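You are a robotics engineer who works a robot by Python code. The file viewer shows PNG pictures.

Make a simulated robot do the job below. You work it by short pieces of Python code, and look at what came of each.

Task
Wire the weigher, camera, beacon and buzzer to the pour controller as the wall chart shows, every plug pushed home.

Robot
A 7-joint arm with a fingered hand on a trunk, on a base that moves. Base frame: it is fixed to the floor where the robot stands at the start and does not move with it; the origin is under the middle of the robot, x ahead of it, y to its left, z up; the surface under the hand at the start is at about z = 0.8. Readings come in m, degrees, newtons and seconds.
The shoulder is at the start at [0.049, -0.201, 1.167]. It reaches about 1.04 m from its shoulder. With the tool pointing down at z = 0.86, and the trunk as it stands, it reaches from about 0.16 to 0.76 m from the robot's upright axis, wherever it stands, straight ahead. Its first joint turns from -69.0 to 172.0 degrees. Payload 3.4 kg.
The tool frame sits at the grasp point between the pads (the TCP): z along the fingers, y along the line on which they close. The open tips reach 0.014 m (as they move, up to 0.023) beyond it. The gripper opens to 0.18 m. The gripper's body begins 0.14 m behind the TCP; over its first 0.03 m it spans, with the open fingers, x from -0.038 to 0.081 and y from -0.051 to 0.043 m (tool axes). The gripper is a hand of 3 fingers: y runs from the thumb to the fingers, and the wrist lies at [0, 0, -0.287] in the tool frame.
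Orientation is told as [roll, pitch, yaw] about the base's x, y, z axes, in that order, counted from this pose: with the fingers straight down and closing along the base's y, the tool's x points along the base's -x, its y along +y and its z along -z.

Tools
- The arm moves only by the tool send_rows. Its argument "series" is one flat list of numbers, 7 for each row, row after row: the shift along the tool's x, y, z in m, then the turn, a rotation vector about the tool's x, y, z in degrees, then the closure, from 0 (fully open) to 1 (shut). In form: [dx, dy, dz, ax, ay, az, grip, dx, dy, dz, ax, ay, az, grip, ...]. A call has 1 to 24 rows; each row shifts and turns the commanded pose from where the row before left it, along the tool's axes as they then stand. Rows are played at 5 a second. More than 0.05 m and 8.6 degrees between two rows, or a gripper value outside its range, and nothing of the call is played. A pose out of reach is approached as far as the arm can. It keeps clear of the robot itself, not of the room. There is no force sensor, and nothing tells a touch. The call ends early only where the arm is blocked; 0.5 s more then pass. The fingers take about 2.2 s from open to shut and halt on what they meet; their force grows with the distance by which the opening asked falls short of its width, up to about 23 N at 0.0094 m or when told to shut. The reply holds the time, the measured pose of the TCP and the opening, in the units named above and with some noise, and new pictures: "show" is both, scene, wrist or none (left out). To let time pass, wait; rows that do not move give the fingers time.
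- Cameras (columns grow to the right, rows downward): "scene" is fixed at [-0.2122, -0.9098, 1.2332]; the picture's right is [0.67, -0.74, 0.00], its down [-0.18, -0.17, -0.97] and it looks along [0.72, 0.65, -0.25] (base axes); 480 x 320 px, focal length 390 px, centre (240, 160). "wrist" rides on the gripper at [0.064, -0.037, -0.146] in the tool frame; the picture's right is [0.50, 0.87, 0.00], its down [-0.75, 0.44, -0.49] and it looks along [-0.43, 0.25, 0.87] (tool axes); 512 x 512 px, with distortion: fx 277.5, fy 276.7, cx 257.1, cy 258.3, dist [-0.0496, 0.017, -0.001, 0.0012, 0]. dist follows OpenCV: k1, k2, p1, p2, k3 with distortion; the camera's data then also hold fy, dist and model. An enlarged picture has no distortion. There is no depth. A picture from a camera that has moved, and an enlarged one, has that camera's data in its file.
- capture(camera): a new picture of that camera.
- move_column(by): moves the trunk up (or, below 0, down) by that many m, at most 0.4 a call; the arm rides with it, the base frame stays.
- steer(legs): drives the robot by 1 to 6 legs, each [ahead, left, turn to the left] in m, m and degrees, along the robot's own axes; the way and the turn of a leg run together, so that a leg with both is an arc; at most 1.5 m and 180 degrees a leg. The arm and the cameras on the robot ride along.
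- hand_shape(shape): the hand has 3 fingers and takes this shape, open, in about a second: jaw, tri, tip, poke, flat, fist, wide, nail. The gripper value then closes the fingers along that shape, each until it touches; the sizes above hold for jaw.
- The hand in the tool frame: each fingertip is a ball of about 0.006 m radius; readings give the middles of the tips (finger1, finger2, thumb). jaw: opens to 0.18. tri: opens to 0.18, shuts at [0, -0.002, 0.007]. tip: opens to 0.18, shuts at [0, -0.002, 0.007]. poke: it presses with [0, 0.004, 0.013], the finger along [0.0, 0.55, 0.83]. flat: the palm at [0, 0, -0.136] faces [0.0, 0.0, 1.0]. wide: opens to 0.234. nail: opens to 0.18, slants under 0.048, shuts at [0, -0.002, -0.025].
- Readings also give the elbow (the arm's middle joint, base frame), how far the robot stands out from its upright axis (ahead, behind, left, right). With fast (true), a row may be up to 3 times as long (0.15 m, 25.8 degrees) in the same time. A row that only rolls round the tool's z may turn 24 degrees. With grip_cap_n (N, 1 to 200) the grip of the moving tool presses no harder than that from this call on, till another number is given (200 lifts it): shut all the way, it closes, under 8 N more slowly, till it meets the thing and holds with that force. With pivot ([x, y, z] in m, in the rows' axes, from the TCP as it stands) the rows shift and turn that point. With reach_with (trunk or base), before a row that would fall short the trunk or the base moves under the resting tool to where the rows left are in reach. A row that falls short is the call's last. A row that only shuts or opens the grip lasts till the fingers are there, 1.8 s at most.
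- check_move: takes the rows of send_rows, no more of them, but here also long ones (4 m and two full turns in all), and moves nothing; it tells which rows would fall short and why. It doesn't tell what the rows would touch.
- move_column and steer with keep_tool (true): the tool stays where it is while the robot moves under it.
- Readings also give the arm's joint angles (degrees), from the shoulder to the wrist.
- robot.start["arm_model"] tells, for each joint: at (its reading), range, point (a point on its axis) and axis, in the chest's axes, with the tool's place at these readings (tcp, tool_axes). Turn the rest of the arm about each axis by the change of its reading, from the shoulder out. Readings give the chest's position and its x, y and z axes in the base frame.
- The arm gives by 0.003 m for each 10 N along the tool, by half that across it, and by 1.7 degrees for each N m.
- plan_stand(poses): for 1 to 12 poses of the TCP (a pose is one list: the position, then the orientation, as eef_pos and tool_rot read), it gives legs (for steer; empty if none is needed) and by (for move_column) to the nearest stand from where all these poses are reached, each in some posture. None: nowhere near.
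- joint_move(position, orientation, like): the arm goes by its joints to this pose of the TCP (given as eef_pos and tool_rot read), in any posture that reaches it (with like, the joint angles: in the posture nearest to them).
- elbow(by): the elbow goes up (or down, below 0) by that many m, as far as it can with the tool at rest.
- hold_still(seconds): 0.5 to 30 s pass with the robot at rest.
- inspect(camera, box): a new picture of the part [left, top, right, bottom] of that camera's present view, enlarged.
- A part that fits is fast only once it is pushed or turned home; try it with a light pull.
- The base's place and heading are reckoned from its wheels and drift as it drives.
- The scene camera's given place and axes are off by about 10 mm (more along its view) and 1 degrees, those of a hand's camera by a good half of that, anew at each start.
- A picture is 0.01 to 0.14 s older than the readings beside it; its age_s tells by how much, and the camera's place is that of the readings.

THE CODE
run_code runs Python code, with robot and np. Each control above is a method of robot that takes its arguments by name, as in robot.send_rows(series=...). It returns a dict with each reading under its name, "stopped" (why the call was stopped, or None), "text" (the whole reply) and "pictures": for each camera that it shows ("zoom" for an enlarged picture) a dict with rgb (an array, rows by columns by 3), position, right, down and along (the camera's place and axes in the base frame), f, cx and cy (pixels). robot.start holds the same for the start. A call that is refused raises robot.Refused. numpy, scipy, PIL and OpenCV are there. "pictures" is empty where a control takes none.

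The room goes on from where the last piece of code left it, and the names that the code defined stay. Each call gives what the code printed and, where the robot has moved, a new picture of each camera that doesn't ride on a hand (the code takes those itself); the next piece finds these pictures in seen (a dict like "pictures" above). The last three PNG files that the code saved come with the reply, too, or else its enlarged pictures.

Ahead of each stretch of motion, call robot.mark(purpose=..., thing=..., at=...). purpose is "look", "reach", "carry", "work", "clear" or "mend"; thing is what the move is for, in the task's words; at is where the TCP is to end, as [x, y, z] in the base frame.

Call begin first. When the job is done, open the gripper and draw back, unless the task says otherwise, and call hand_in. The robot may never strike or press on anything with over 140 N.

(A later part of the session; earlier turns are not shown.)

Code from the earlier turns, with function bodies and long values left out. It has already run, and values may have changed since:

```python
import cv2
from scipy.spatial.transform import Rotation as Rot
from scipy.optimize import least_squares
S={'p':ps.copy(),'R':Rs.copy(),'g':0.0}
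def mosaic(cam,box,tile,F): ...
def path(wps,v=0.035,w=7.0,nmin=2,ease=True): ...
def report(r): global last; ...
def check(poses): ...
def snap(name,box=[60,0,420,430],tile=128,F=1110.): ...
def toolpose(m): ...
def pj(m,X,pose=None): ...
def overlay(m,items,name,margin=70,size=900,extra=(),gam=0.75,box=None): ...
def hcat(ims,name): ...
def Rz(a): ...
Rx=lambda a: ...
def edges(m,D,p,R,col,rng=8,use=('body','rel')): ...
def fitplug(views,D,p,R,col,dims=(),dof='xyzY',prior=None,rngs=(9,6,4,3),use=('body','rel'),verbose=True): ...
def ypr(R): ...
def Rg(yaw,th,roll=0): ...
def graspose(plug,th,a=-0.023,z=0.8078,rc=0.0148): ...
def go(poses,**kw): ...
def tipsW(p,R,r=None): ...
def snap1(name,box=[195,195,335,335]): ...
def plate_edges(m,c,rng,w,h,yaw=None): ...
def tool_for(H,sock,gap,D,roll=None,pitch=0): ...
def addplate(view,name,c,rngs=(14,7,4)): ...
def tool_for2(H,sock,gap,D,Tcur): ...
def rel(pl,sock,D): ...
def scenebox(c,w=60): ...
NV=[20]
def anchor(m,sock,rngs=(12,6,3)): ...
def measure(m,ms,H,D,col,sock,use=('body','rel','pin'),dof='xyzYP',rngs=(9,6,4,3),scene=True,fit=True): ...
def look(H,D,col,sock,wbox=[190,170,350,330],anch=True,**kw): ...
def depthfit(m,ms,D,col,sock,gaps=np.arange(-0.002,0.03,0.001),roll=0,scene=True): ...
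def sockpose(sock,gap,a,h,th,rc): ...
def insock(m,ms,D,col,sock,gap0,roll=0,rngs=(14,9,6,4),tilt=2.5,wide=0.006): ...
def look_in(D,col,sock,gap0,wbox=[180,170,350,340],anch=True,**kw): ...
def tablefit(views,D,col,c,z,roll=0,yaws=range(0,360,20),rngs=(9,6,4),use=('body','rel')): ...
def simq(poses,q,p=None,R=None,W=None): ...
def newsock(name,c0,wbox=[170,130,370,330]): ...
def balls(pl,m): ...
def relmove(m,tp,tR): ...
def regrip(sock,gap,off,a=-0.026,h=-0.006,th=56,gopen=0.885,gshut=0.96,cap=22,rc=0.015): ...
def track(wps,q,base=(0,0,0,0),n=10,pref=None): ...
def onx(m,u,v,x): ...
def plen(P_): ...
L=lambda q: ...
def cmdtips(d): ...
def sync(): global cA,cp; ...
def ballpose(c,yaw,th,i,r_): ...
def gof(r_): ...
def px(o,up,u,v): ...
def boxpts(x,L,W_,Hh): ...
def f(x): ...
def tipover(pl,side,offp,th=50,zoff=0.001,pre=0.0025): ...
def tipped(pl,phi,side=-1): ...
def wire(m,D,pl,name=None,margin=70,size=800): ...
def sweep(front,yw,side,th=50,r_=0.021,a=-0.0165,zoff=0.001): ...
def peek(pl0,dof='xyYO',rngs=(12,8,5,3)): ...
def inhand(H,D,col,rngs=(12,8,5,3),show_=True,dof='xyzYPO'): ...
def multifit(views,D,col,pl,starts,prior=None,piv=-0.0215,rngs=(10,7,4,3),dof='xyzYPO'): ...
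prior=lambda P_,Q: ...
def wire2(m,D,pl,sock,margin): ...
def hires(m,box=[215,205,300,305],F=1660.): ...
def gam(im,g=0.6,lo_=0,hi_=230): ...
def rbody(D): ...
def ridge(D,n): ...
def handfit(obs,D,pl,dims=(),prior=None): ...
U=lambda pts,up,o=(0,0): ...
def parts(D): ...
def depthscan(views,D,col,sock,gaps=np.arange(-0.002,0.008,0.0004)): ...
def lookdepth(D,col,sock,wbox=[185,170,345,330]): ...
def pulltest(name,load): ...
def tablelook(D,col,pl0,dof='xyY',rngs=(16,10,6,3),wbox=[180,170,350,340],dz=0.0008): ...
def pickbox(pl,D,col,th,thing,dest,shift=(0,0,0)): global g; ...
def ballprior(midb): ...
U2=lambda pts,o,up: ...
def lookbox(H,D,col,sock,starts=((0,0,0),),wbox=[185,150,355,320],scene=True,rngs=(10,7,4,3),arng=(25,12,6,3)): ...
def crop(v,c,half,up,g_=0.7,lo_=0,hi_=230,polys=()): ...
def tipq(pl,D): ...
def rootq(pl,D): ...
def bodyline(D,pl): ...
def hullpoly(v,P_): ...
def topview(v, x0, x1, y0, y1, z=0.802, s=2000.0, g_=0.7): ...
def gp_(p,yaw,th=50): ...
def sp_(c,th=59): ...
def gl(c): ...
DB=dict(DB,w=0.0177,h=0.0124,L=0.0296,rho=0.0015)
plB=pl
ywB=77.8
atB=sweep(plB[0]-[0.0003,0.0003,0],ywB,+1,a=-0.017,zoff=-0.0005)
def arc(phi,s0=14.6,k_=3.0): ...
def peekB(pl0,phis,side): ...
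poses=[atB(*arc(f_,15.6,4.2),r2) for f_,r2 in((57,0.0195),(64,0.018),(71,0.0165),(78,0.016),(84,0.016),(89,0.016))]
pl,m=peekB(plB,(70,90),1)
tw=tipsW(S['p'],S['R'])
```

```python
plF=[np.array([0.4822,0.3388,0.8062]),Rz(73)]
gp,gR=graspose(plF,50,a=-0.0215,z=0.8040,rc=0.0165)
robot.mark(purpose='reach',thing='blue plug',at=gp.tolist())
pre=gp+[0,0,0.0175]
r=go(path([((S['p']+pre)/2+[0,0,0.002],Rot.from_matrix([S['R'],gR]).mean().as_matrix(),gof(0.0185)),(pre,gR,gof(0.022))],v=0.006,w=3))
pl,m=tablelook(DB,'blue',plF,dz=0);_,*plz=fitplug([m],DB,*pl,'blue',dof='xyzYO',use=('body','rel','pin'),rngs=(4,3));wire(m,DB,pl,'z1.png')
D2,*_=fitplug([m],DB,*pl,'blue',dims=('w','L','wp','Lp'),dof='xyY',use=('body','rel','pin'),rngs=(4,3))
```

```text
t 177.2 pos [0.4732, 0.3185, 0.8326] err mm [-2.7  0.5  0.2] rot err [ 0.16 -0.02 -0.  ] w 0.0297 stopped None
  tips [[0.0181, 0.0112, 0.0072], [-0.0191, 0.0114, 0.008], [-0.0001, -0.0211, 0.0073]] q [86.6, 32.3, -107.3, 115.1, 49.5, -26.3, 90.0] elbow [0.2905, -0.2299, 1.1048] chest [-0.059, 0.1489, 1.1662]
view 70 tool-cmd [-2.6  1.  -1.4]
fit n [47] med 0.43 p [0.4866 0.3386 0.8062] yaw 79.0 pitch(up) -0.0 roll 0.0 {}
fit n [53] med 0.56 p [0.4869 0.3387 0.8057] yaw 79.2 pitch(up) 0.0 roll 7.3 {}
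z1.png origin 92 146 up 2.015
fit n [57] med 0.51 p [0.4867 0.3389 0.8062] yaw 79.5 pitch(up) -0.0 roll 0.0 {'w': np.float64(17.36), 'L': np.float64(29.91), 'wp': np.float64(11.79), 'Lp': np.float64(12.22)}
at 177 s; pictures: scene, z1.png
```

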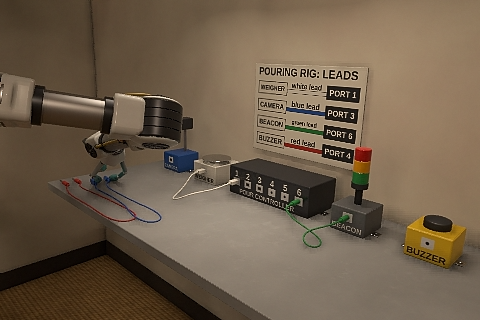

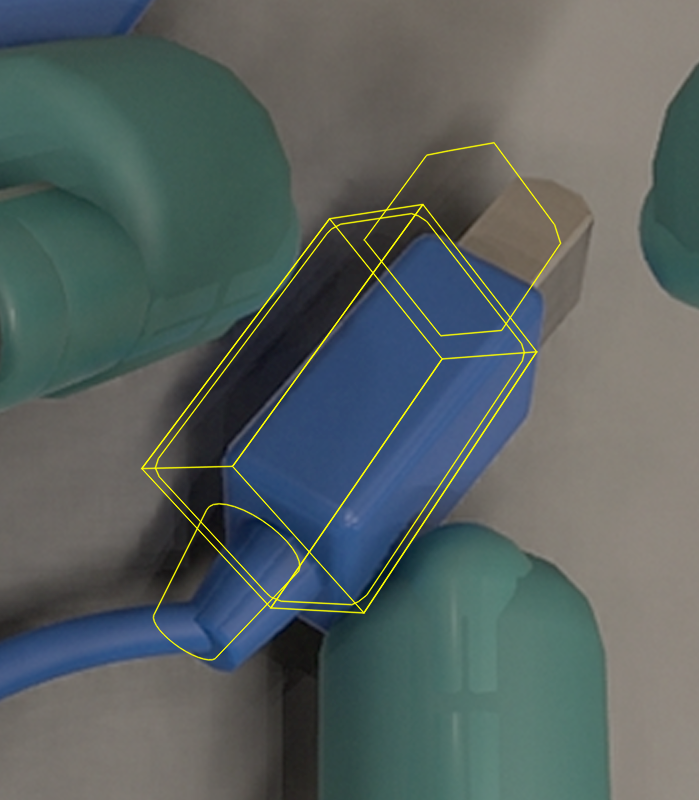

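```python
plU=[np.array([0.4968,0.3350,0.80885]),Rz(74)@Rx(90)]
pl,m=peekB(plU,(35,45,55),1)
ph=90-ypr(pl[1])[2];yw_=ypr(pl[1])[0]
piv=pl[0]+pl[1]@[0,-0.00885,-0.0062];print(ph,yw_,piv)
tw=tipsW(S['p'],S['R']);print(np.round((tw-np.r_[piv[:2],0.8])@Rz(yw_)*1000,1))
ms2=mosaic('scene',[60,160,170,230],60,2340.);hcat([cv2.resize(gam(ms2['rgb'].astype(float),0.7),None,fx=2,fy=2,interpolation=cv2.INTER_CUBIC)],'z2.png')
```

```text
[-2.5  1.  -1.3]
35 176 [0.49   0.3367 0.8099] [73.4  0.1 41. ]
45 176 [0.49   0.3366 0.81  ] [73.3  0.  41. ]
55 176 [0.49   0.3366 0.81  ] [73.3  0.  41. ]
48.989355566329735 73.32691715030609 [0.4925 0.3359 0.7995]
[[ -2.7  10.   44.1]
 [-22.8  -8.6  19. ]
 [-23.   29.   19.6]]
at 177 s; pictures: z1.png, z2.png
```

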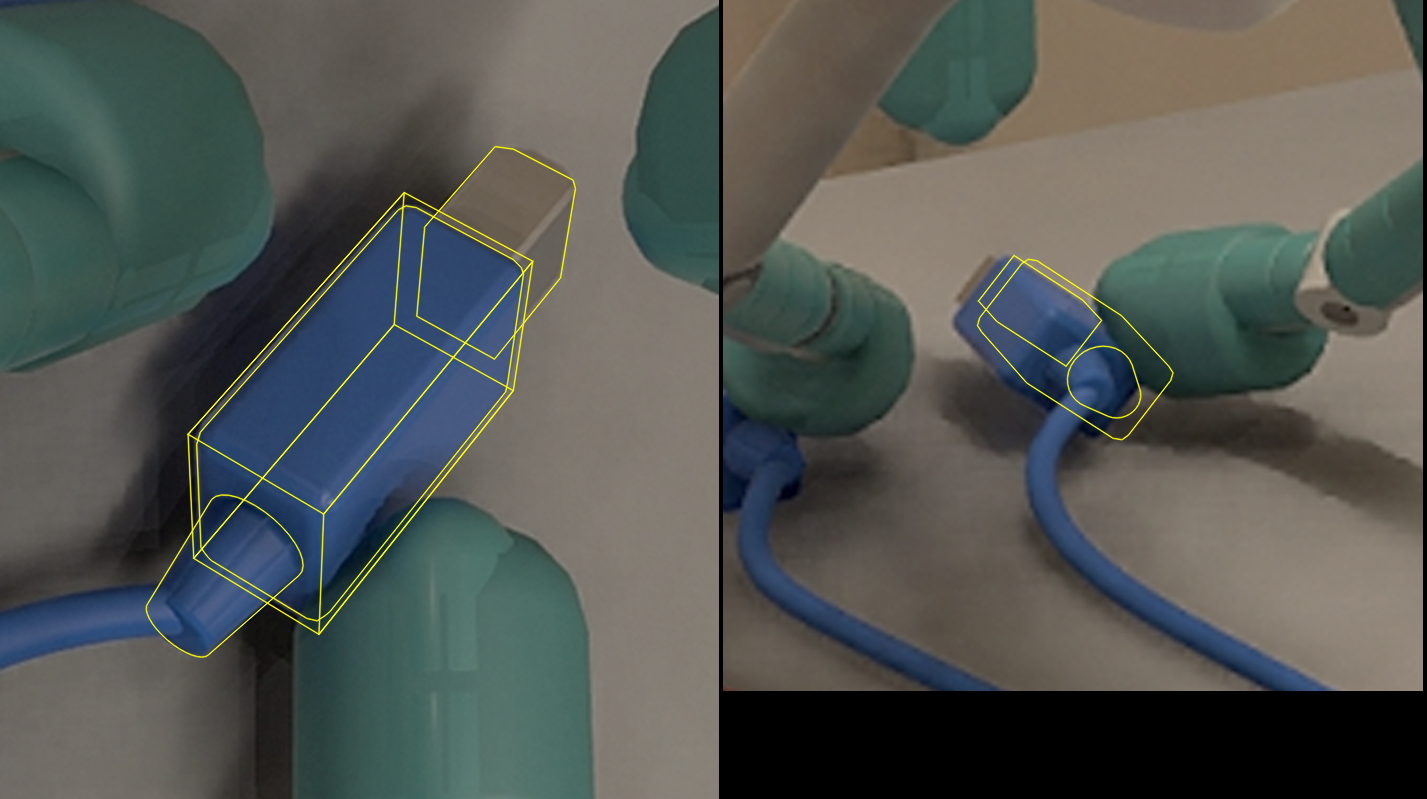

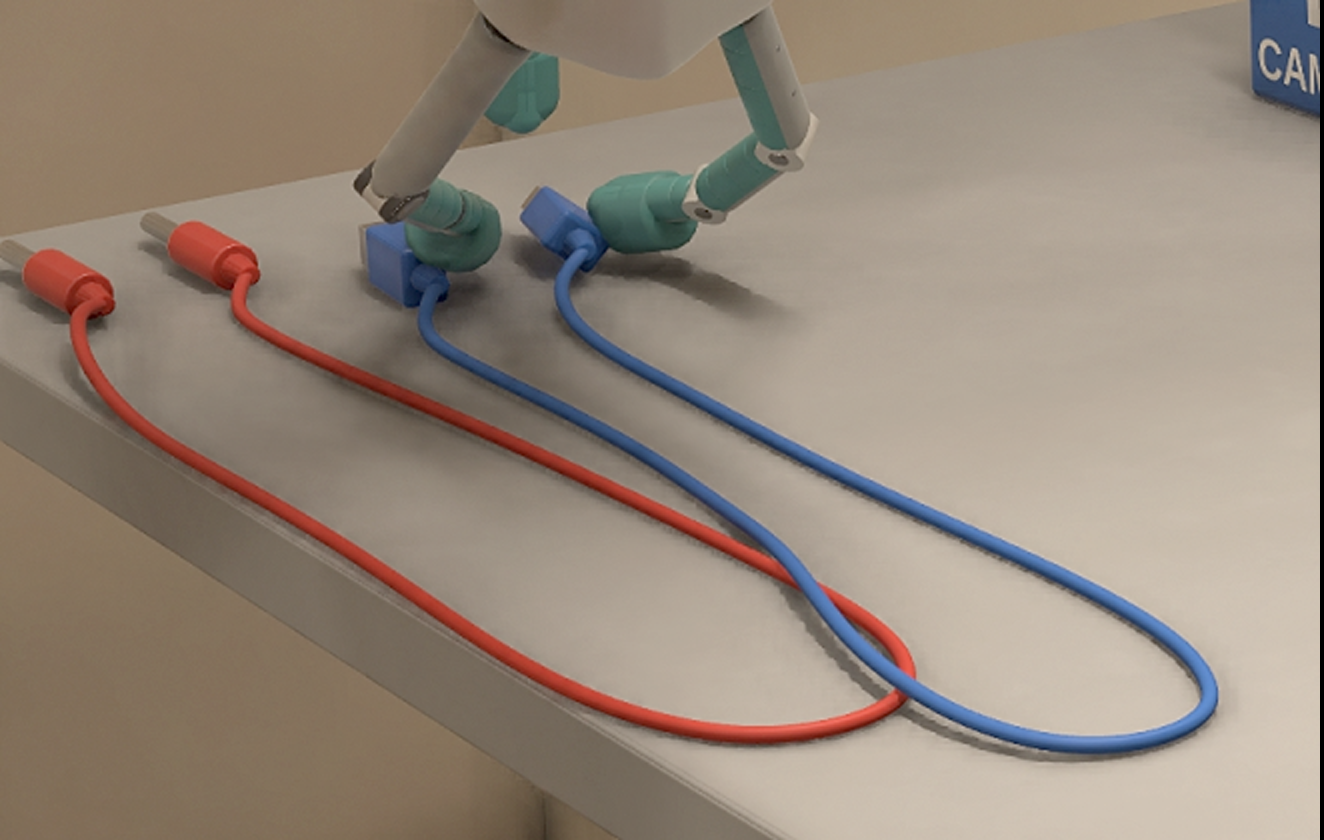

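```python
def thumbat(piv,yw,x,z,r_=0.0193,a=-0.021,th=50):
    c=np.r_[piv[:2],0.8]+Rz(yw)@[a,x,0]+[0,0,z];return (*ballpose(c,yw,th,2,r_-0.001),gof(r_))
ywB=73.3
wps=[thumbat(piv,ywB,0.025,0.027,0.021),thumbat(piv,ywB,0.014,0.0315,0.020),thumbat(piv,ywB,-0.002,0.031),thumbat(piv,ywB,-0.008,0.026)]
robot.mark(purpose='mend',thing='lay the blue plug on its broad side and pinch it',at=wps[-1][0].tolist())
r=go(path(wps,v=0.008))
def state(pl,ref=None):
    ph=90-ypr(pl[1])[2];yw_=ypr(pl[1])[0];pv=pl[0]+pl[1]@[0,-0.00885,-0.0062]
    tw=tipsW(S['p'],S['R']);print('tilt %.1f yaw %.1f pivot'%(ph,yw_),pv,'balls',np.round((tw-pv)@Rz(yw_)*1000,1).tolist());return pv,yw_
pl,m=peekB(plU,(0,20,35,49,60),1);piv,yw_=state(pl)
```

```text
t 179.3 pos [0.5093, 0.3098, 0.8377] err mm [-0.1  0.5  0.1] rot err [ 0.25  0.03 -0.3 ] w 0.0247 stopped None
  tips [[0.0167, 0.009, 0.0071], [-0.0169, 0.0086, 0.0072], [-0.0002, -0.0183, 0.0072]] q [91.2, 31.1, -109.9, 110.4, 59.7, -22.0, 82.9] elbow [0.3001, -0.2214, 1.1289] chest [-0.0589, 0.149, 1.1662]
[-0.6  1.7  0.6]
0 71 [0.4963 0.3323 0.8098] [73.5 -0.  89.4]
20 23 [0.4972 0.3415 0.7968] [74.1  0.  76.5]
35 10 [0.4888 0.3369 0.8143] [74.6 -0.1 55.4]
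49 23 [0.4903 0.3382 0.8066] [74.   0.1 -4.3]
60 24 [0.4892 0.3356 0.8092] [ 73.8  -1.  -14.4]
tilt 0.6 yaw 73.5 pivot [0.4904 0.334  0.8009] balls [[-0.7, -24.7, 46.7], [-19.6, -41.1, 24.2], [-18.8, -9.4, 25.0]]
at 179 s; pictures: scene, z1.png
```

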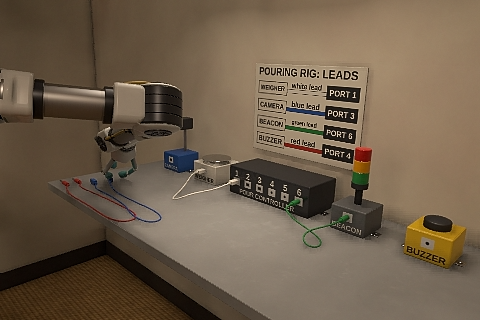

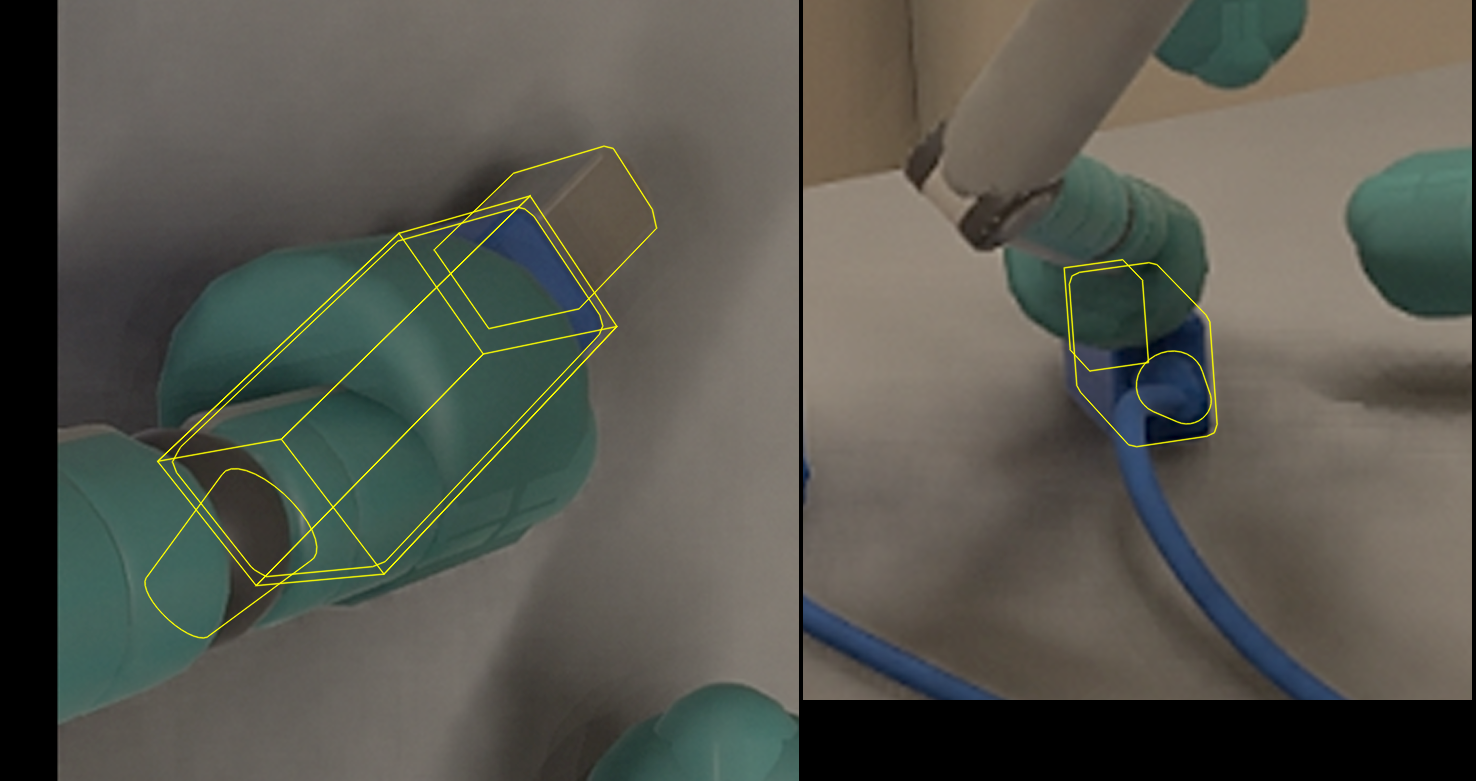

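```python
mw=snap('wL',[40,170,470,470],tile=150);ms=mosaic('scene',[85,130,145,195],33,2340.)
p_,R_=toolpose(mw)
tw=tipsW(p_,R_)
def dots(v,pts,up,g_=0.7):
    im=cv2.resize(gam(v['rgb'].astype(float),g_),None,fx=up,fy=up,interpolation=cv2.INTER_CUBIC)
    for q in pj(v,np.array(pts)): cv2.circle(im,tuple(np.round((q+0.5)*up-0.5).astype(int)),3,(255,255,0),-1)
    return im
hcat([dots(mw,tw,0.8)],'z1.png');hcat([dots(ms,tw+[-0.001,0.003,0],3)],'z2.png');print(mw['rgb'].shape,ms['rgb'].shape)
```

```text
(1252, 1789, 3) (390, 360, 3)
at 179 s; pictures: z1.png, z2.png
```

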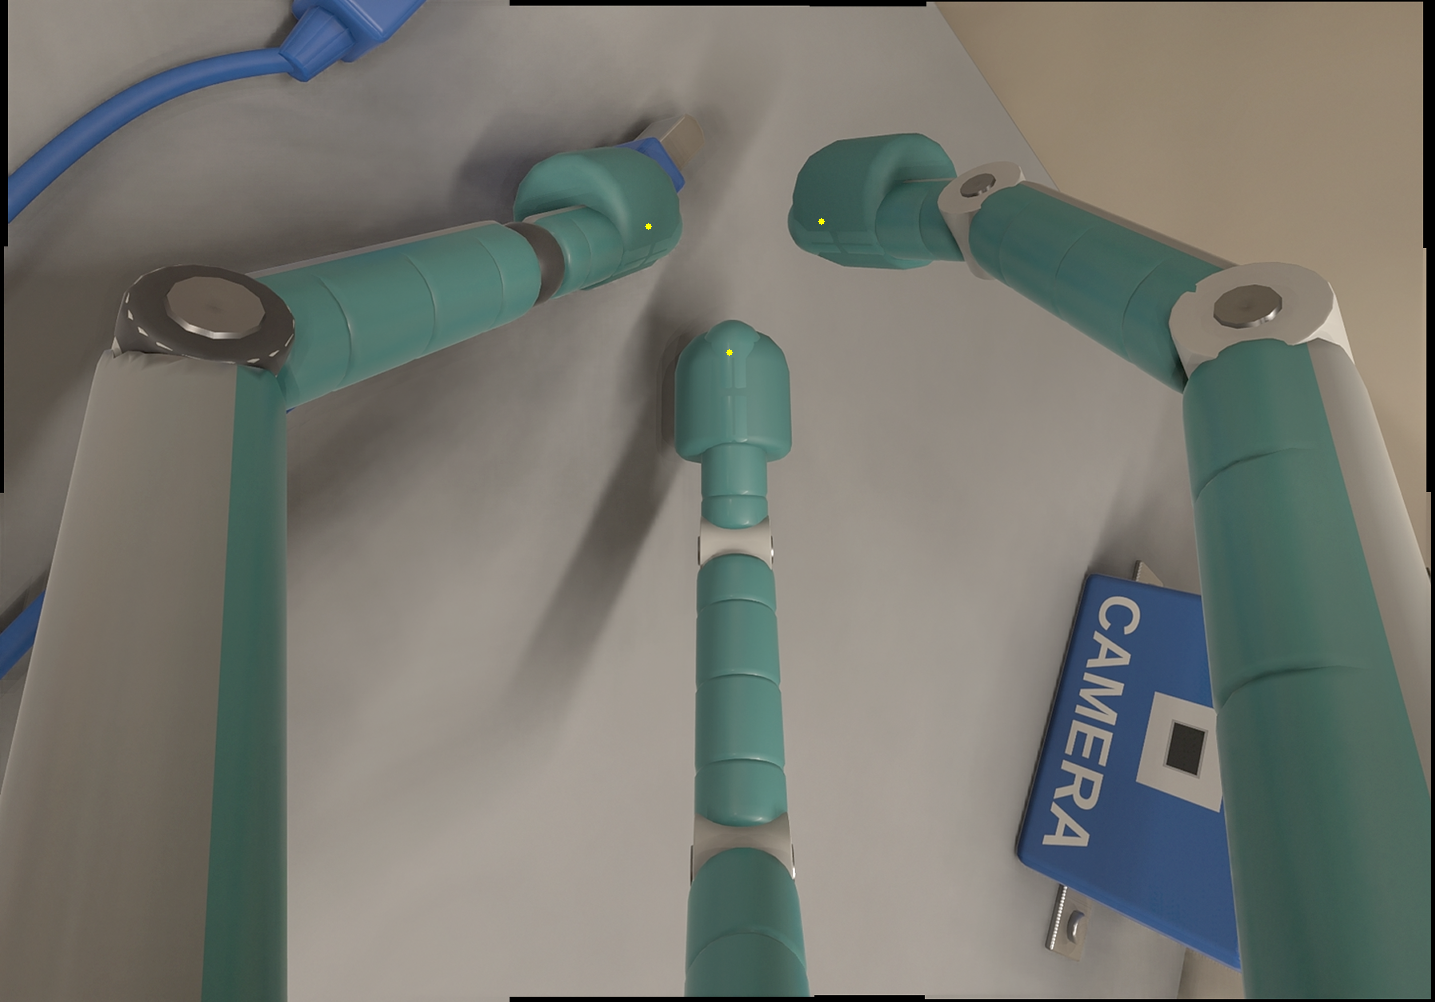

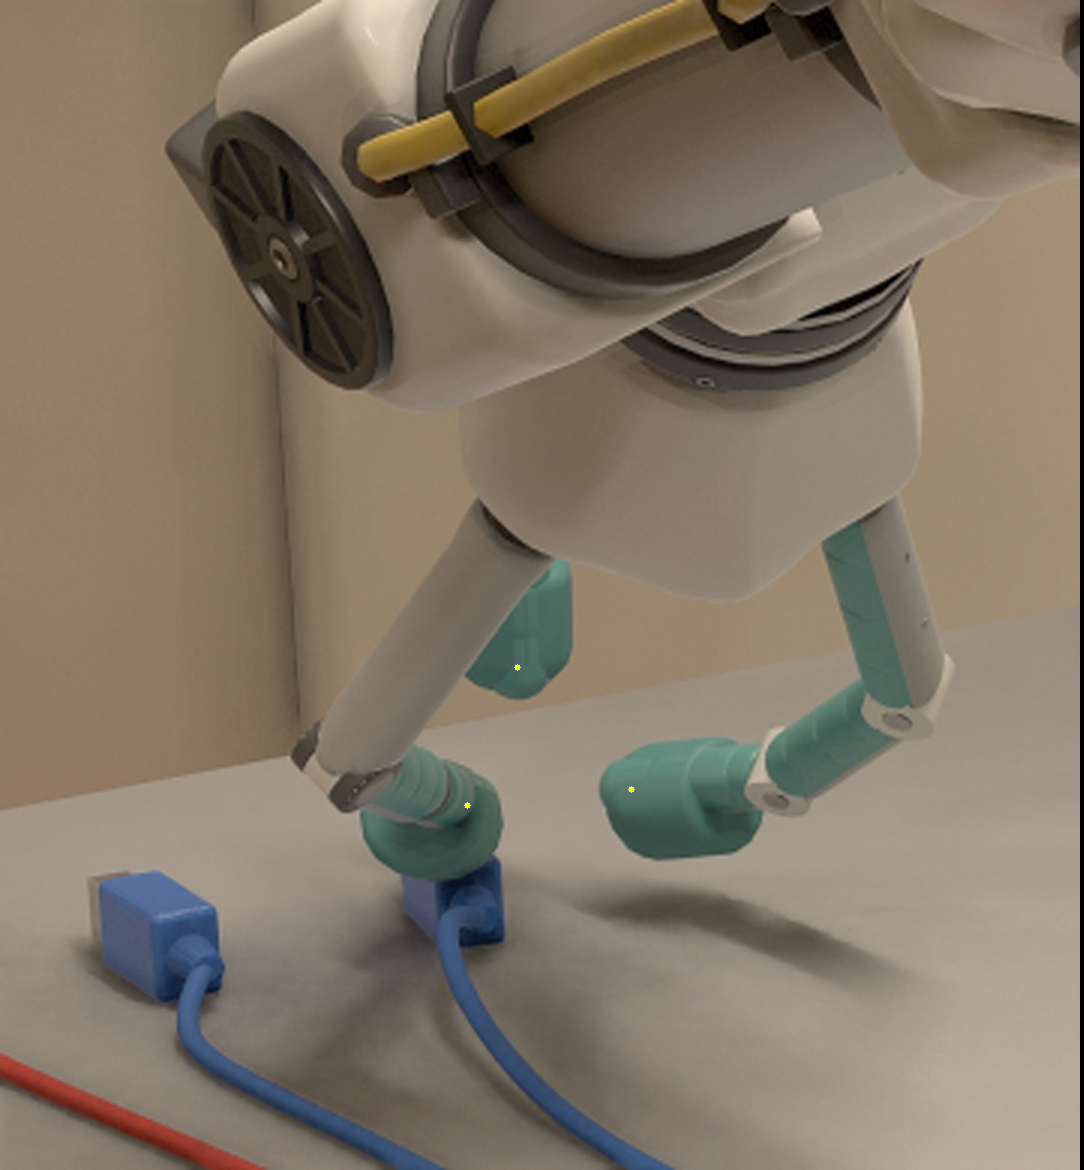

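```python
def tri2(uw,us):
    def f_(x): return np.r_[(pj(mw,x[None])[0]-U([uw],0.8)[0])/3,pj(ms,(x+[-0.001,0.003,0])[None])[0]-U([us],3)[0]]
    s=least_squares(f_,tw[1].copy(),x_scale=0.001);return s.x,np.round(s.fun,1)
JT={}
for nm,i,uw,us in(('f2d',1,(736,548),(778,770)),('f2m',1,(742,855),(908,695)),('td',2,(535,262),(448,795)),('tm',2,(200,340),(330,770))):
    x_,res=tri2(uw,us);JT[nm]=R_.T@(x_-p_);print(nm,np.round((x_-tw[i])@Rz(ywB)*1000,1),'tool',np.round(JT[nm]*1000,1),res)
```

```text
f2d [-29.5 -21.6   9.4] tool [-37.8  21.6 -21.5] [-0.6 -0.4  0.6 -0.6]
f2m [-70.2 -35.8  32.9] tool [-51.8  29.9 -67.7] [-0.  -0.   0.  -0.1]
td [-27.4  12.3   9.9] tool [ -2.8 -33.9 -20.2] [ 2.   2.7 -4.6  1.7]
tm [-71.4  39.2  31.3] tool [  0.3 -63.1 -67.7] [-0.5 -0.8  2.  -0.4]
at 179 s; pictures: none, as the robot has not moved
```

```python
TB=np.array([0,-0.0184,0.0072])
def thumbat(piv,yw,x,z,dl=0,rho=0,a=-0.018,th=50,r_=0.0193):
    c=np.r_[piv[:2],0.8]+Rz(yw)@[a,x,0]+[0,0,z];T=Rg(yw+dl,th,rho);return c-T@TB,T,gof(r_)
piv=np.array([0.491,0.3348,0.8]);ywB=73.5
print(np.round((thumbat(piv,ywB,0,0.02,0,12)[1]@(np.array([-0.0169,0.0086,0.0072])-TB))@Rz(ywB)*1000,1))
wps=[thumbat(piv,ywB,-0.018,0.027,22),thumbat(piv,ywB,-0.024,0.021,36),thumbat(piv,ywB,-0.0225,0.0145,38)]
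poses=path(wps,v=0.008,w=6);print(len(poses),check(poses))
for q_,pts in simq(poses,last['joint angles'])[::3]: print(np.round(q_),np.round(pts[3],2),np.round(pts[5],2))
```

```text
[ -0.7 -31.   -7.5]
9 every row is in reach
[  95.   30. -113.  109.   67.  -19.   77.] [ 0.31 -0.22  1.15] [0.45 0.1  1.03]
[  91.   26. -100.   95.  114.  -34.   21.] [ 0.31 -0.19  1.13] [0.52 0.1  1.03]
[ 85.  17. -88.  72. 126. -60.  -8.] [ 0.33 -0.13  1.1 ] [0.59 0.11 1.02]
at 179 s; pictures: scene
```

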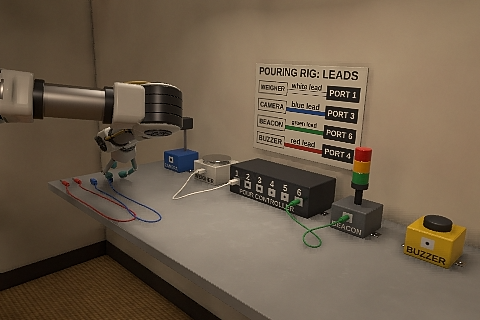

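```python
wps=[thumbat(piv,ywB,-0.018,0.029,20),thumbat(piv,ywB,-0.025,0.023,35),thumbat(piv,ywB,-0.0228,0.0145,38)]
robot.mark(purpose='mend',thing='lay the blue plug on its broad side and pinch it',at=wps[-1][0].tolist())
r=go(path(wps,v=0.005,w=4.5))
plU=[np.array([0.4969,0.333,0.80885]),Rz(73.5)@Rx(90)]
NV[0]+=1;m=snap1('w%d'%NV[0],[170,150,330,310]);o=toolpose(m)[0]-S['p'];m['position']=m['position']-o;print(np.round(o*1000,1))
ms=mosaic('scene',scenebox(plU[0]),60,2340.)
pl=multifit([m],DB,'blue',plU,[(0,0,0),(4,0,0),(-4,0,0)],rngs=(14,8,5,3),dof='xyY');_,*plz=fitplug([m],DB,*pl,'blue',dof='xyzY',use=('body','rel','pin'),rngs=(4,3))
state(pl);state(plz);hcat([wire(m,DB,pl),overlay(ms,[(DB,pl[0]+[-0.001,0.003,0],pl[1])],None,60,700)],'z1.png')
```

```text
t 182.9 pos [0.5235, 0.3169, 0.8252] err mm [ 1.1 -0.4 -1. ] rot err [ 0.07 -0.21 -0.17] w 0.0242 stopped None
  tips [[0.0167, 0.009, 0.0071], [-0.0169, 0.0086, 0.0072], [-0.0002, -0.0183, 0.0072]] q [83.9, 15.8, -87.0, 69.5, 125.9, -62.9, -11.1] elbow [0.3282, -0.1233, 1.0939] chest [-0.0585, 0.1501, 1.168]
[-0.2 -1.3 -2.6]
  n 136 [0.4967 0.3352 0.8088] [73.9 -0.  90. ]
  n 135 [0.4969 0.3344 0.8103] [73.  4. 90.]
  n 101 [0.4966 0.336  0.8074] [74.5 -4.  90. ]
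fit n [172] med 0.33 p [0.4967 0.3344 0.8097] yaw 73.8 pitch(up) -0.0 roll 90.0 {}
tilt 0.0 yaw 73.9 pivot [0.4908 0.3369 0.8   ] balls [[3.6, -24.7, 36.1], [-1.2, -49.2, 13.6], [-20.1, -23.7, 14.4]]
tilt 0.0 yaw 73.8 pivot [0.4908 0.3362 0.8009] balls [[4.3, -24.5, 35.3], [-0.5, -48.9, 12.8], [-19.3, -23.5, 13.5]]
at 183 s; pictures: scene, z1.png
```

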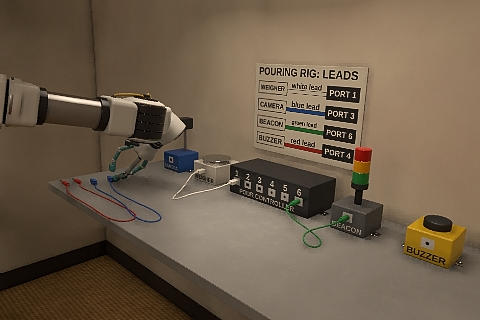

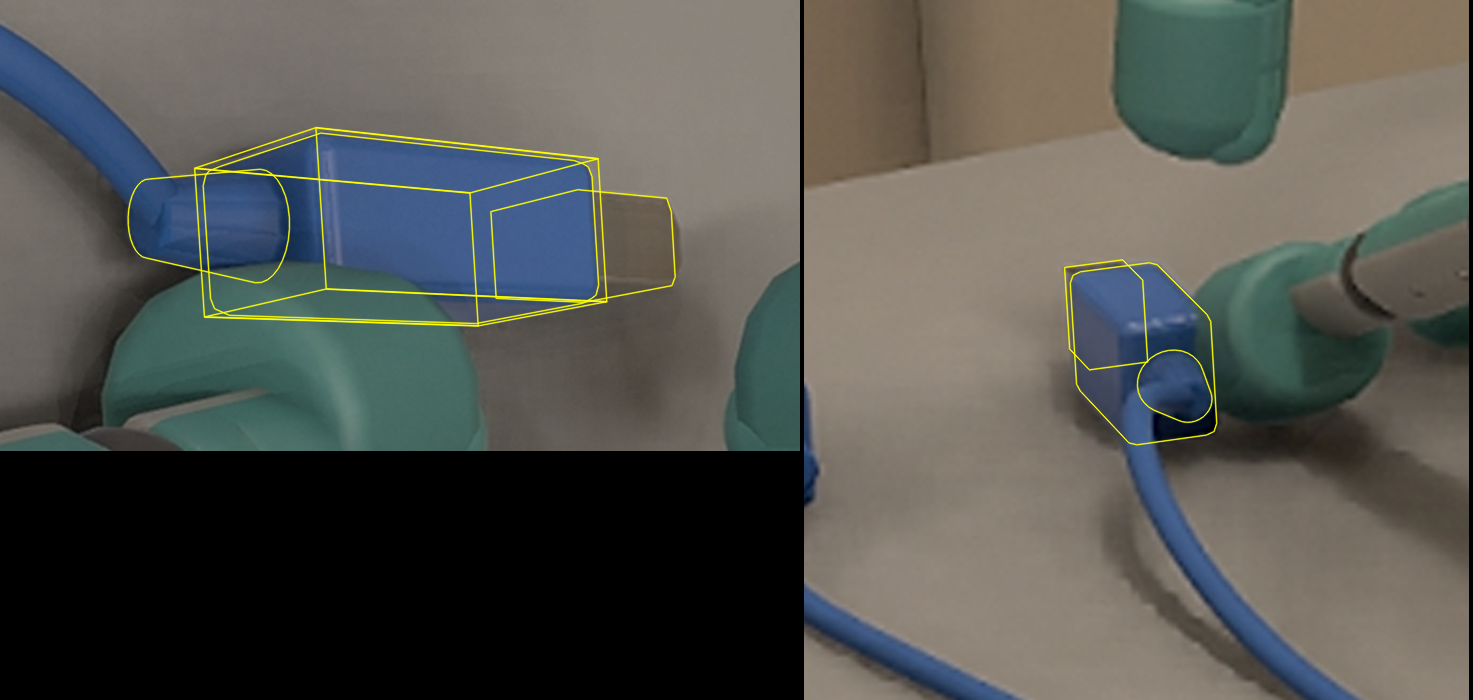

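```python
piv=np.array([0.4908,0.3364,0.8]);ywB=73.8;zo=0.001
poses=[thumbat(piv,ywB,x,z+zo,38,a=-0.0185) for x,z in((-0.0222,0.0135),(-0.0207,0.0135),(-0.0195,0.0137))]
poses+=[thumbat(piv,ywB,arc(f_)[0],arc(f_)[1]+zo,38,max(0,(f_-15)/8),a=-0.0185) for f_ in(0,4,8,13,18,24,30,36,42,48,54)]
robot.mark(purpose='mend',thing='lay the blue plug on its broad side and pinch it',at=poses[-1][0].tolist())
r=go(poses)
plU=[np.array([0.4967,0.3347,0.80885]),Rz(73.8)@Rx(90)]
def peekB(pl0,phis,side,box=[170,150,330,310],dyaw=0):
    NV[0]+=1;m=snap1('w%d'%NV[0],box);o=toolpose(m)[0]-S['p'];m['position']=m['position']-o;print(np.round(o*1000,1))
    ms=mosaic('scene',scenebox(pl0[0]),60,2340.);best=[]
    for ph in phis:
        q_=tipped(pl0,ph,side)
        try: _,*q_=fitplug([m],DB,q_[0]+[0,0,0.0008],Rz(dyaw)@q_[1],'blue',dof='xyzYO',use=('body','rel','pin'),rngs=(12,8,5,3),verbose=False)
        except Exception: continue
        n_=sum(e[6] for e in edges(m,DB,*q_,'blue',1.3,('body','rel','pin')));best.append((n_,q_));print(ph,round(n_),q_[0],np.round(ypr(q_[1]),1))
    q_=max(best,key=lambda t:t[0])[1];hcat([wire(m,DB,q_),overlay(ms,[(DB,q_[0]+[-0.001,0.003,-0.0008],q_[1])],None,60,700)],'z1.png');return q_,m,ms
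pl,m,ms=peekB(plU,(0,20,35,45,55,65),1);pv,yw_=state(pl)
```

```text
t 185.9 pos [0.5025, 0.3243, 0.833] err mm [ 0.1 -0.6 -0.1] rot err [ 0.19 -0.12  0.04] w 0.0242 stopped None
  tips [[0.0167, 0.009, 0.0071], [-0.0169, 0.0086, 0.0072], [-0.0002, -0.0183, 0.0072]] q [84.4, 15.0, -86.9, 70.1, 127.0, -65.5, -6.9] elbow [0.3276, -0.1167, 1.0957] chest [-0.0585, 0.1502, 1.168]
[-0.5 -0.8 -0.3]
0 8 [0.4973 0.3345 0.8096] [75.3  0.  90.2]
20 14 [0.4901 0.3334 0.8111] [61.6  0.4 87.8]
35 22 [0.4893 0.3401 0.8049] [72.4 -0.  59.6]
45 92 [0.4861 0.3387 0.8095] [74.8 -0.  34.7]
55 90 [0.4861 0.3387 0.8095] [74.8  0.  34.7]
65 90 [0.4861 0.3387 0.8095] [74.7  0.  34.7]
tilt 55.3 yaw 74.8 pivot [0.4897 0.3377 0.7993] balls [[5.2, -5.2, 43.7], [-1.0, -28.1, 19.9], [-19.5, -2.6, 23.4]]
at 186 s; pictures: scene, z1.png
```

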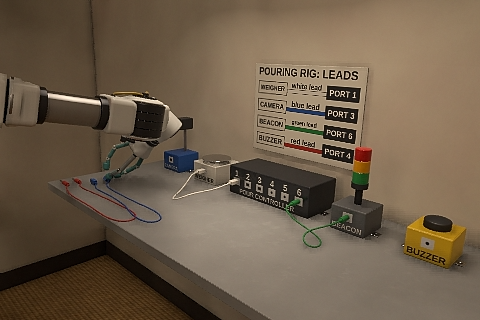

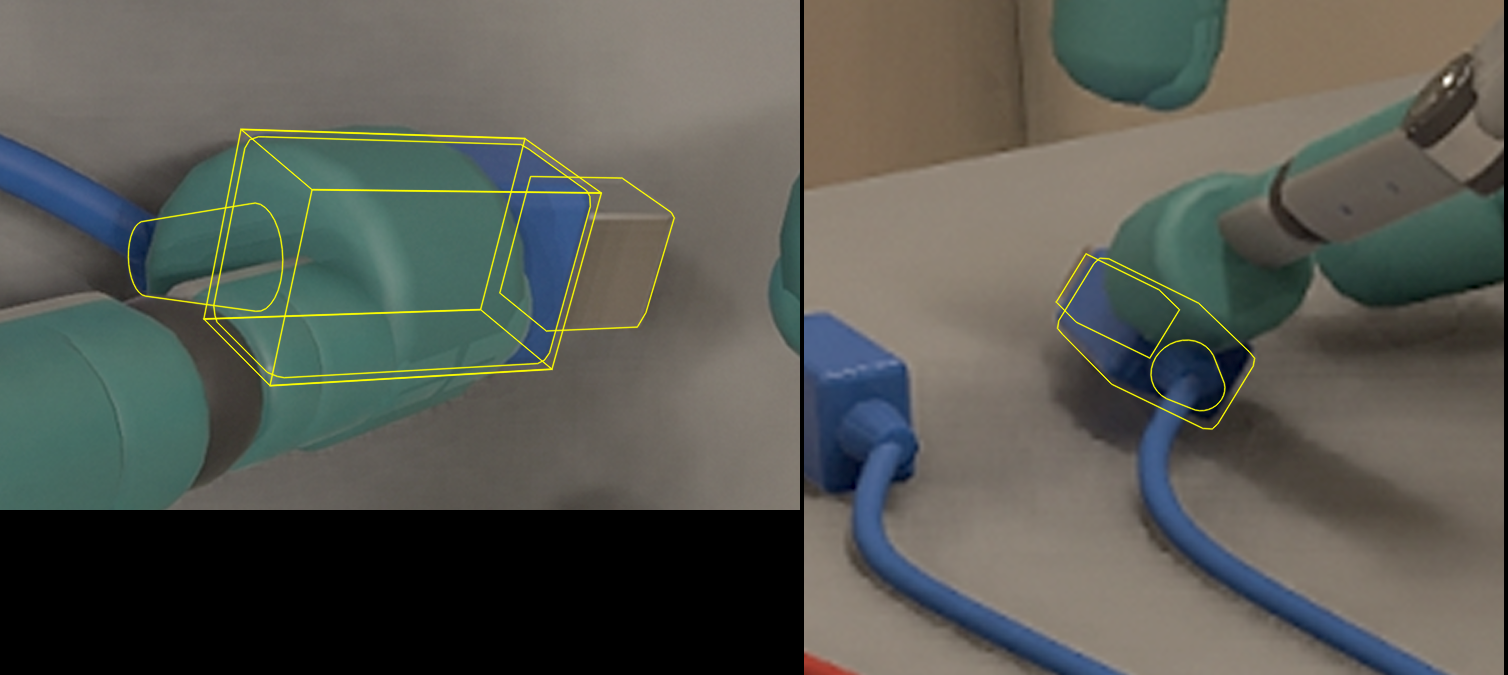

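```python
piv=np.array([0.4904,0.3366,0.8]);ywB=74.3;zo=0.0007
poses=[]
ts=np.linspace(0,1,13)[1:]
for t in ts:
    e_=0.5-0.5*np.cos(np.pi*t);e_=0.5*e_+0.5*t
    f_=54+(84-54)*t;s_=11.8+(14.3-11.8)*t;x,z=arc(f_,s_,0)
    poses.append(thumbat(piv,ywB,x,z+zo,37.5*(1-e_),5+7*t,a=-0.0185-0.002*t))
r=go(poses)
pl,m,ms=peekB(plU,(55,70,80,90),1,[180,170,350,340]);pv,yw_=state(pl)
```

```text
t 188.9 pos [0.4919, 0.3147, 0.8298] err mm [ 1.4 -1.   1.2] rot err [ 0.27  0.01 -0.12] w 0.0238 stopped None
  tips [[0.0167, 0.009, 0.0071], [-0.0169, 0.0086, 0.0072], [0.0004, -0.018, 0.0075]] q [102.0, 25.4, -119.8, 106.1, 105.0, -11.9, 56.2] elbow [0.3162, -0.189, 1.1916] chest [-0.0588, 0.1501, 1.1689]
[ 1.  -1.2  0.7]
55 1 [0.4886 0.3407 0.8062] [68.3 -2.8 85.8]
70 27 [0.4832 0.3344 0.8126] [75.8 -0.2  6.8]
80 57 [0.4758 0.3287 0.8234] [72.4  0.1  0.9]
90 45 [0.4843 0.3415 0.8031] [70.5 -0.  -1.5]
tilt 89.1 yaw 72.4 pivot [0.4841 0.3261 0.8171] balls [[9.7, -10.1, 21.4], [-8.7, -22.1, -4.1], [-8.4, 8.7, 3.6]]
at 189 s; pictures: scene, z1.png
```

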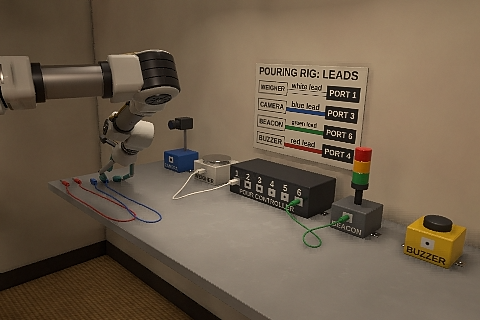

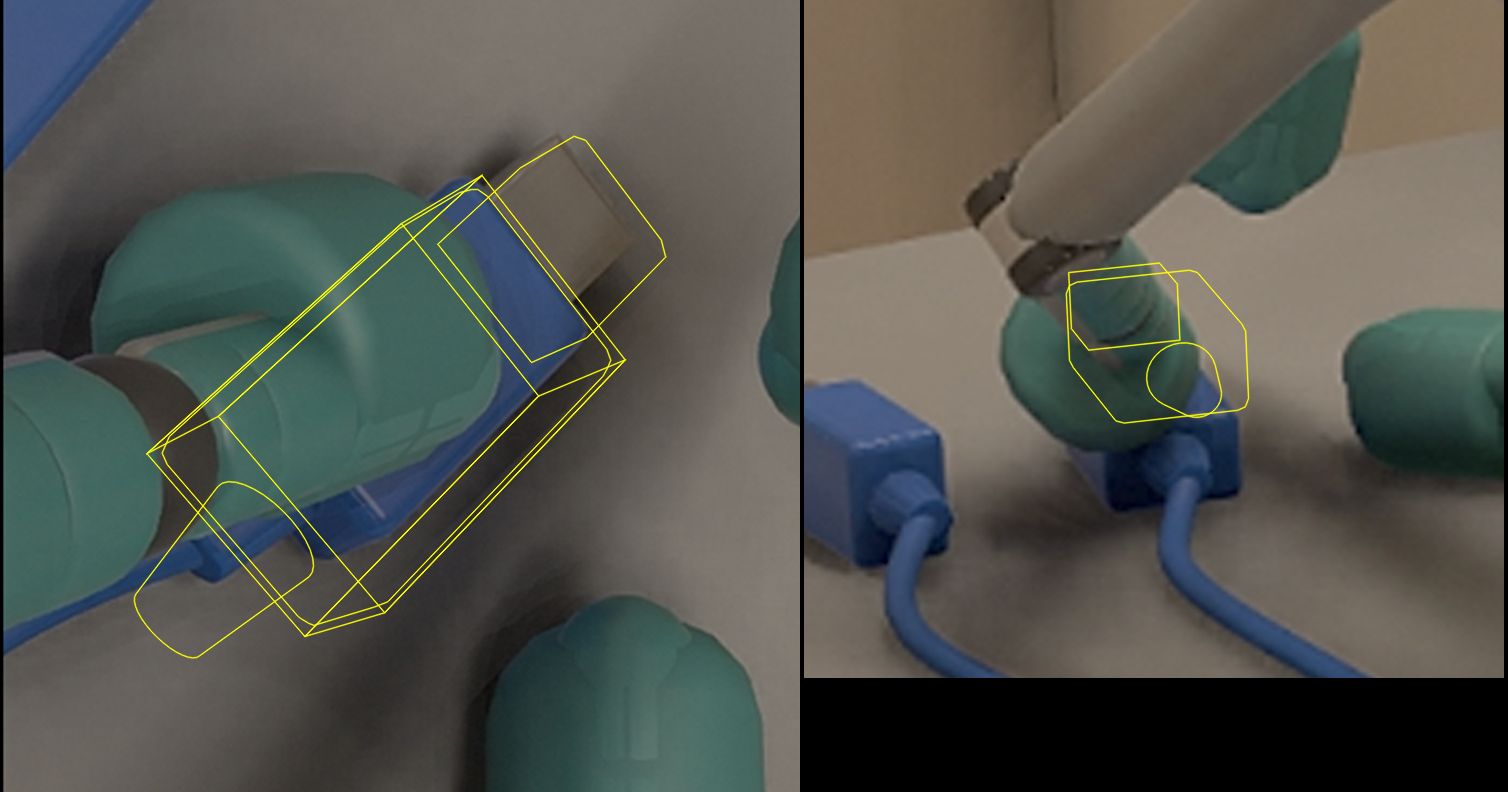

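```python
def flatfit(m,c0,yw0,z=0.8062,ds=((0,0),(0.002,0),(-0.002,0),(0,0.003),(0,-0.003)),dof='xyYO',rolls=(0,)):
    res=[]
    for dx,dy in ds:
        for ro in rolls:
            try: _,*q_=fitplug([m],DB,np.r_[c0[0]+dx,c0[1]+dy,z],Rz(yw0)@Rx(ro),'blue',dof=dof,use=('body','rel','pin'),rngs=(12,8,5,3),verbose=False)
            except Exception: continue
            res.append((sum(e[6] for e in edges(m,DB,*q_,'blue',1.3,('body','rel','pin'))),q_))
    res.sort(key=lambda t:-t[0])
    for n_,q_ in res[:3]: print(round(n_),q_[0],np.round(ypr(q_[1]),1))
    return res[0][1]
pl=flatfit(m,(0.480,0.340),73,z=0.8058);pls=flatfit(ms,(0.480,0.341),73)
state(pl);hcat([wire(m,DB,pl),overlay(ms,[(DB,*pls)],None,60,700)],'z1.png')
```

```text
144 [0.4804 0.3407 0.8058] [71.6 -0.  -0.2]
143 [0.4804 0.3407 0.8058] [71.6  0.  -0.2]
142 [0.4804 0.3407 0.8058] [71.6  0.  -0.2]
20 [0.48   0.3431 0.8062] [71.2 -0.1 -1.7]
20 [0.48   0.3432 0.8062] [71.3  0.  -1.5]
20 [0.48   0.3432 0.8062] [71.2  0.  -1.5]
tilt 90.2 yaw 71.6 pivot [0.4888 0.3379 0.7996] balls [[-2.9, -9.2, 38.8], [-21.1, -21.5, 13.4], [-21.2, 9.3, 21.1]]
at 189 s; pictures: z1.png
```

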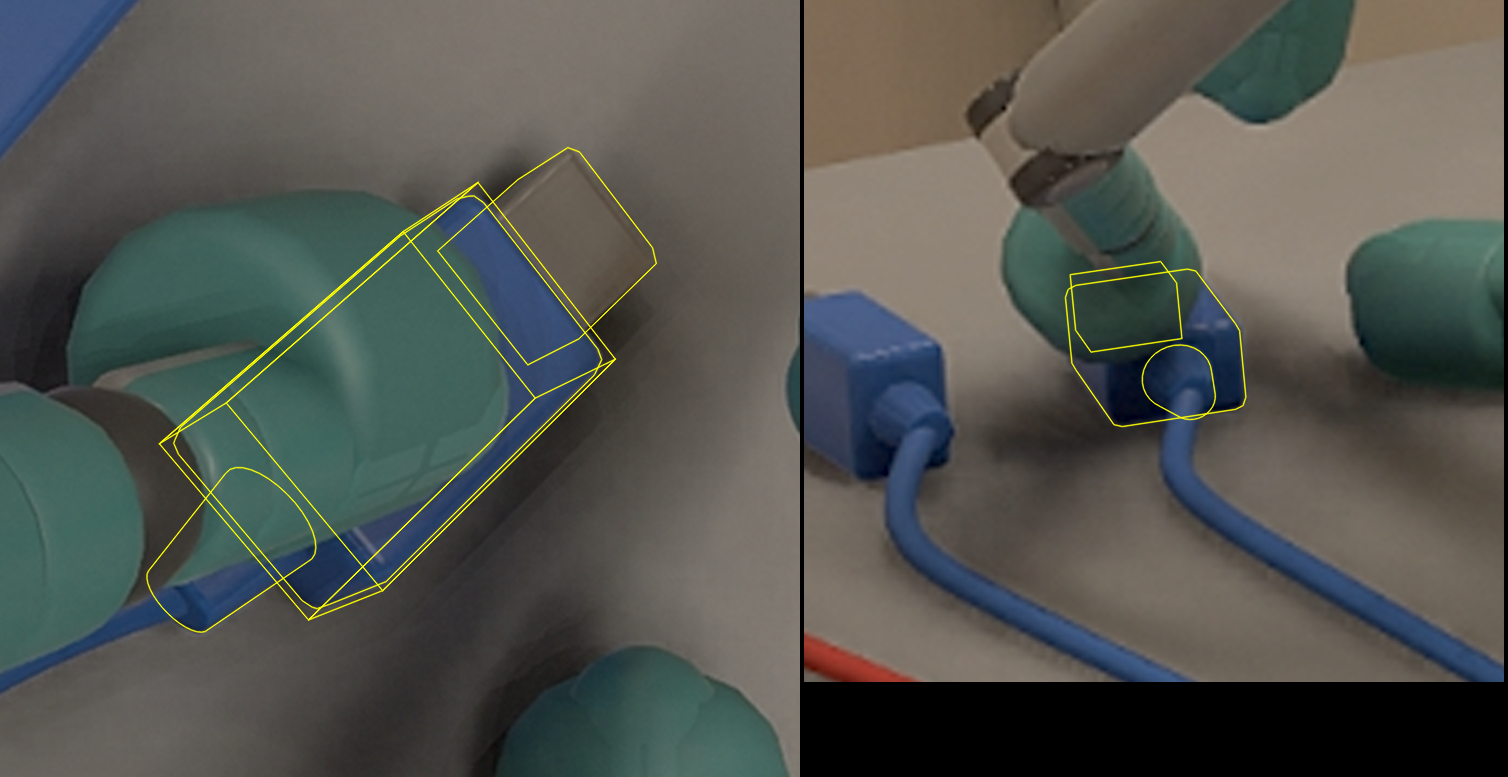

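```python
piv=np.array([0.4888,0.3379,0.8]);ywB=71.6;zo=-0.0004
seq=[(0.012,0.0208,12,2),(0.016,0.0203,12,1),(0.0195,0.0195,12,0),(0.0222,0.018,12,0),(0.0241,0.016,11.5,0),(0.0252,0.0135,9.5,0),(0.0253,0.011,6.5,0),(0.0252,0.0088,3.5,0),(0.025,0.0072,1,0)]
poses=[thumbat(piv,ywB,x,z+zo,dl,ro,a=-0.0218) for x,z,ro,dl in seq]
robot.mark(purpose='reach',thing='blue plug',at=poses[-1][0].tolist())
r=go(poses)
NV[0]+=1;m=snap1('w%d'%NV[0],[180,170,350,340]);o=toolpose(m)[0]-S['p'];m['position']=m['position']-o;print(np.round(o*1000,1))
ms=mosaic('scene',scenebox(pl[0]),60,2340.)
pl=flatfit(m,(0.480,0.3407),71.6,z=0.8058);pls=flatfit(ms,(0.480,0.343),71.6)
state(pl);hcat([wire(m,DB,pl),overlay(ms,[(DB,*pls)],None,60,700)],'z1.png')
```

```text
t 191.3 pos [0.4729, 0.3206, 0.818] err mm [-0.7  0.2 -0.2] rot err [ 0.35  0.13 -0.27] w 0.0244 stopped None
  tips [[0.0167, 0.009, 0.0071], [-0.0152, 0.0092, 0.006], [0.0, -0.0184, 0.0072]] q [123.0, 2.2, -146.5, 113.2, 139.3, 21.1, 38.9] elbow [0.3107, -0.0429, 1.3248] chest [-0.0597, 0.1495, 1.1697]
[-0.7  0.6  0.7]
156 [0.4794 0.3407 0.8058] [78.2  0.8 11.4]
155 [0.4793 0.3406 0.8058] [78.   0.4 11.3]
155 [0.4793 0.3406 0.8058] [78.   0.4 11.3]
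28 [0.48   0.3494 0.8062] [76.4 -0.3 13. ]
25 [0.4798 0.3494 0.8062] [78.6  1.6 14.6]
25 [0.4801 0.3498 0.8062] [76.9  0.5 14. ]
tilt 78.6 yaw 78.2 pivot [0.4867 0.3393 0.798 ] balls [[-3.6, 7.3, 30.2], [-23.8, -6.3, 9.5], [-19.7, 25.0, 8.8]]
at 191 s; pictures: scene, z1.png
```

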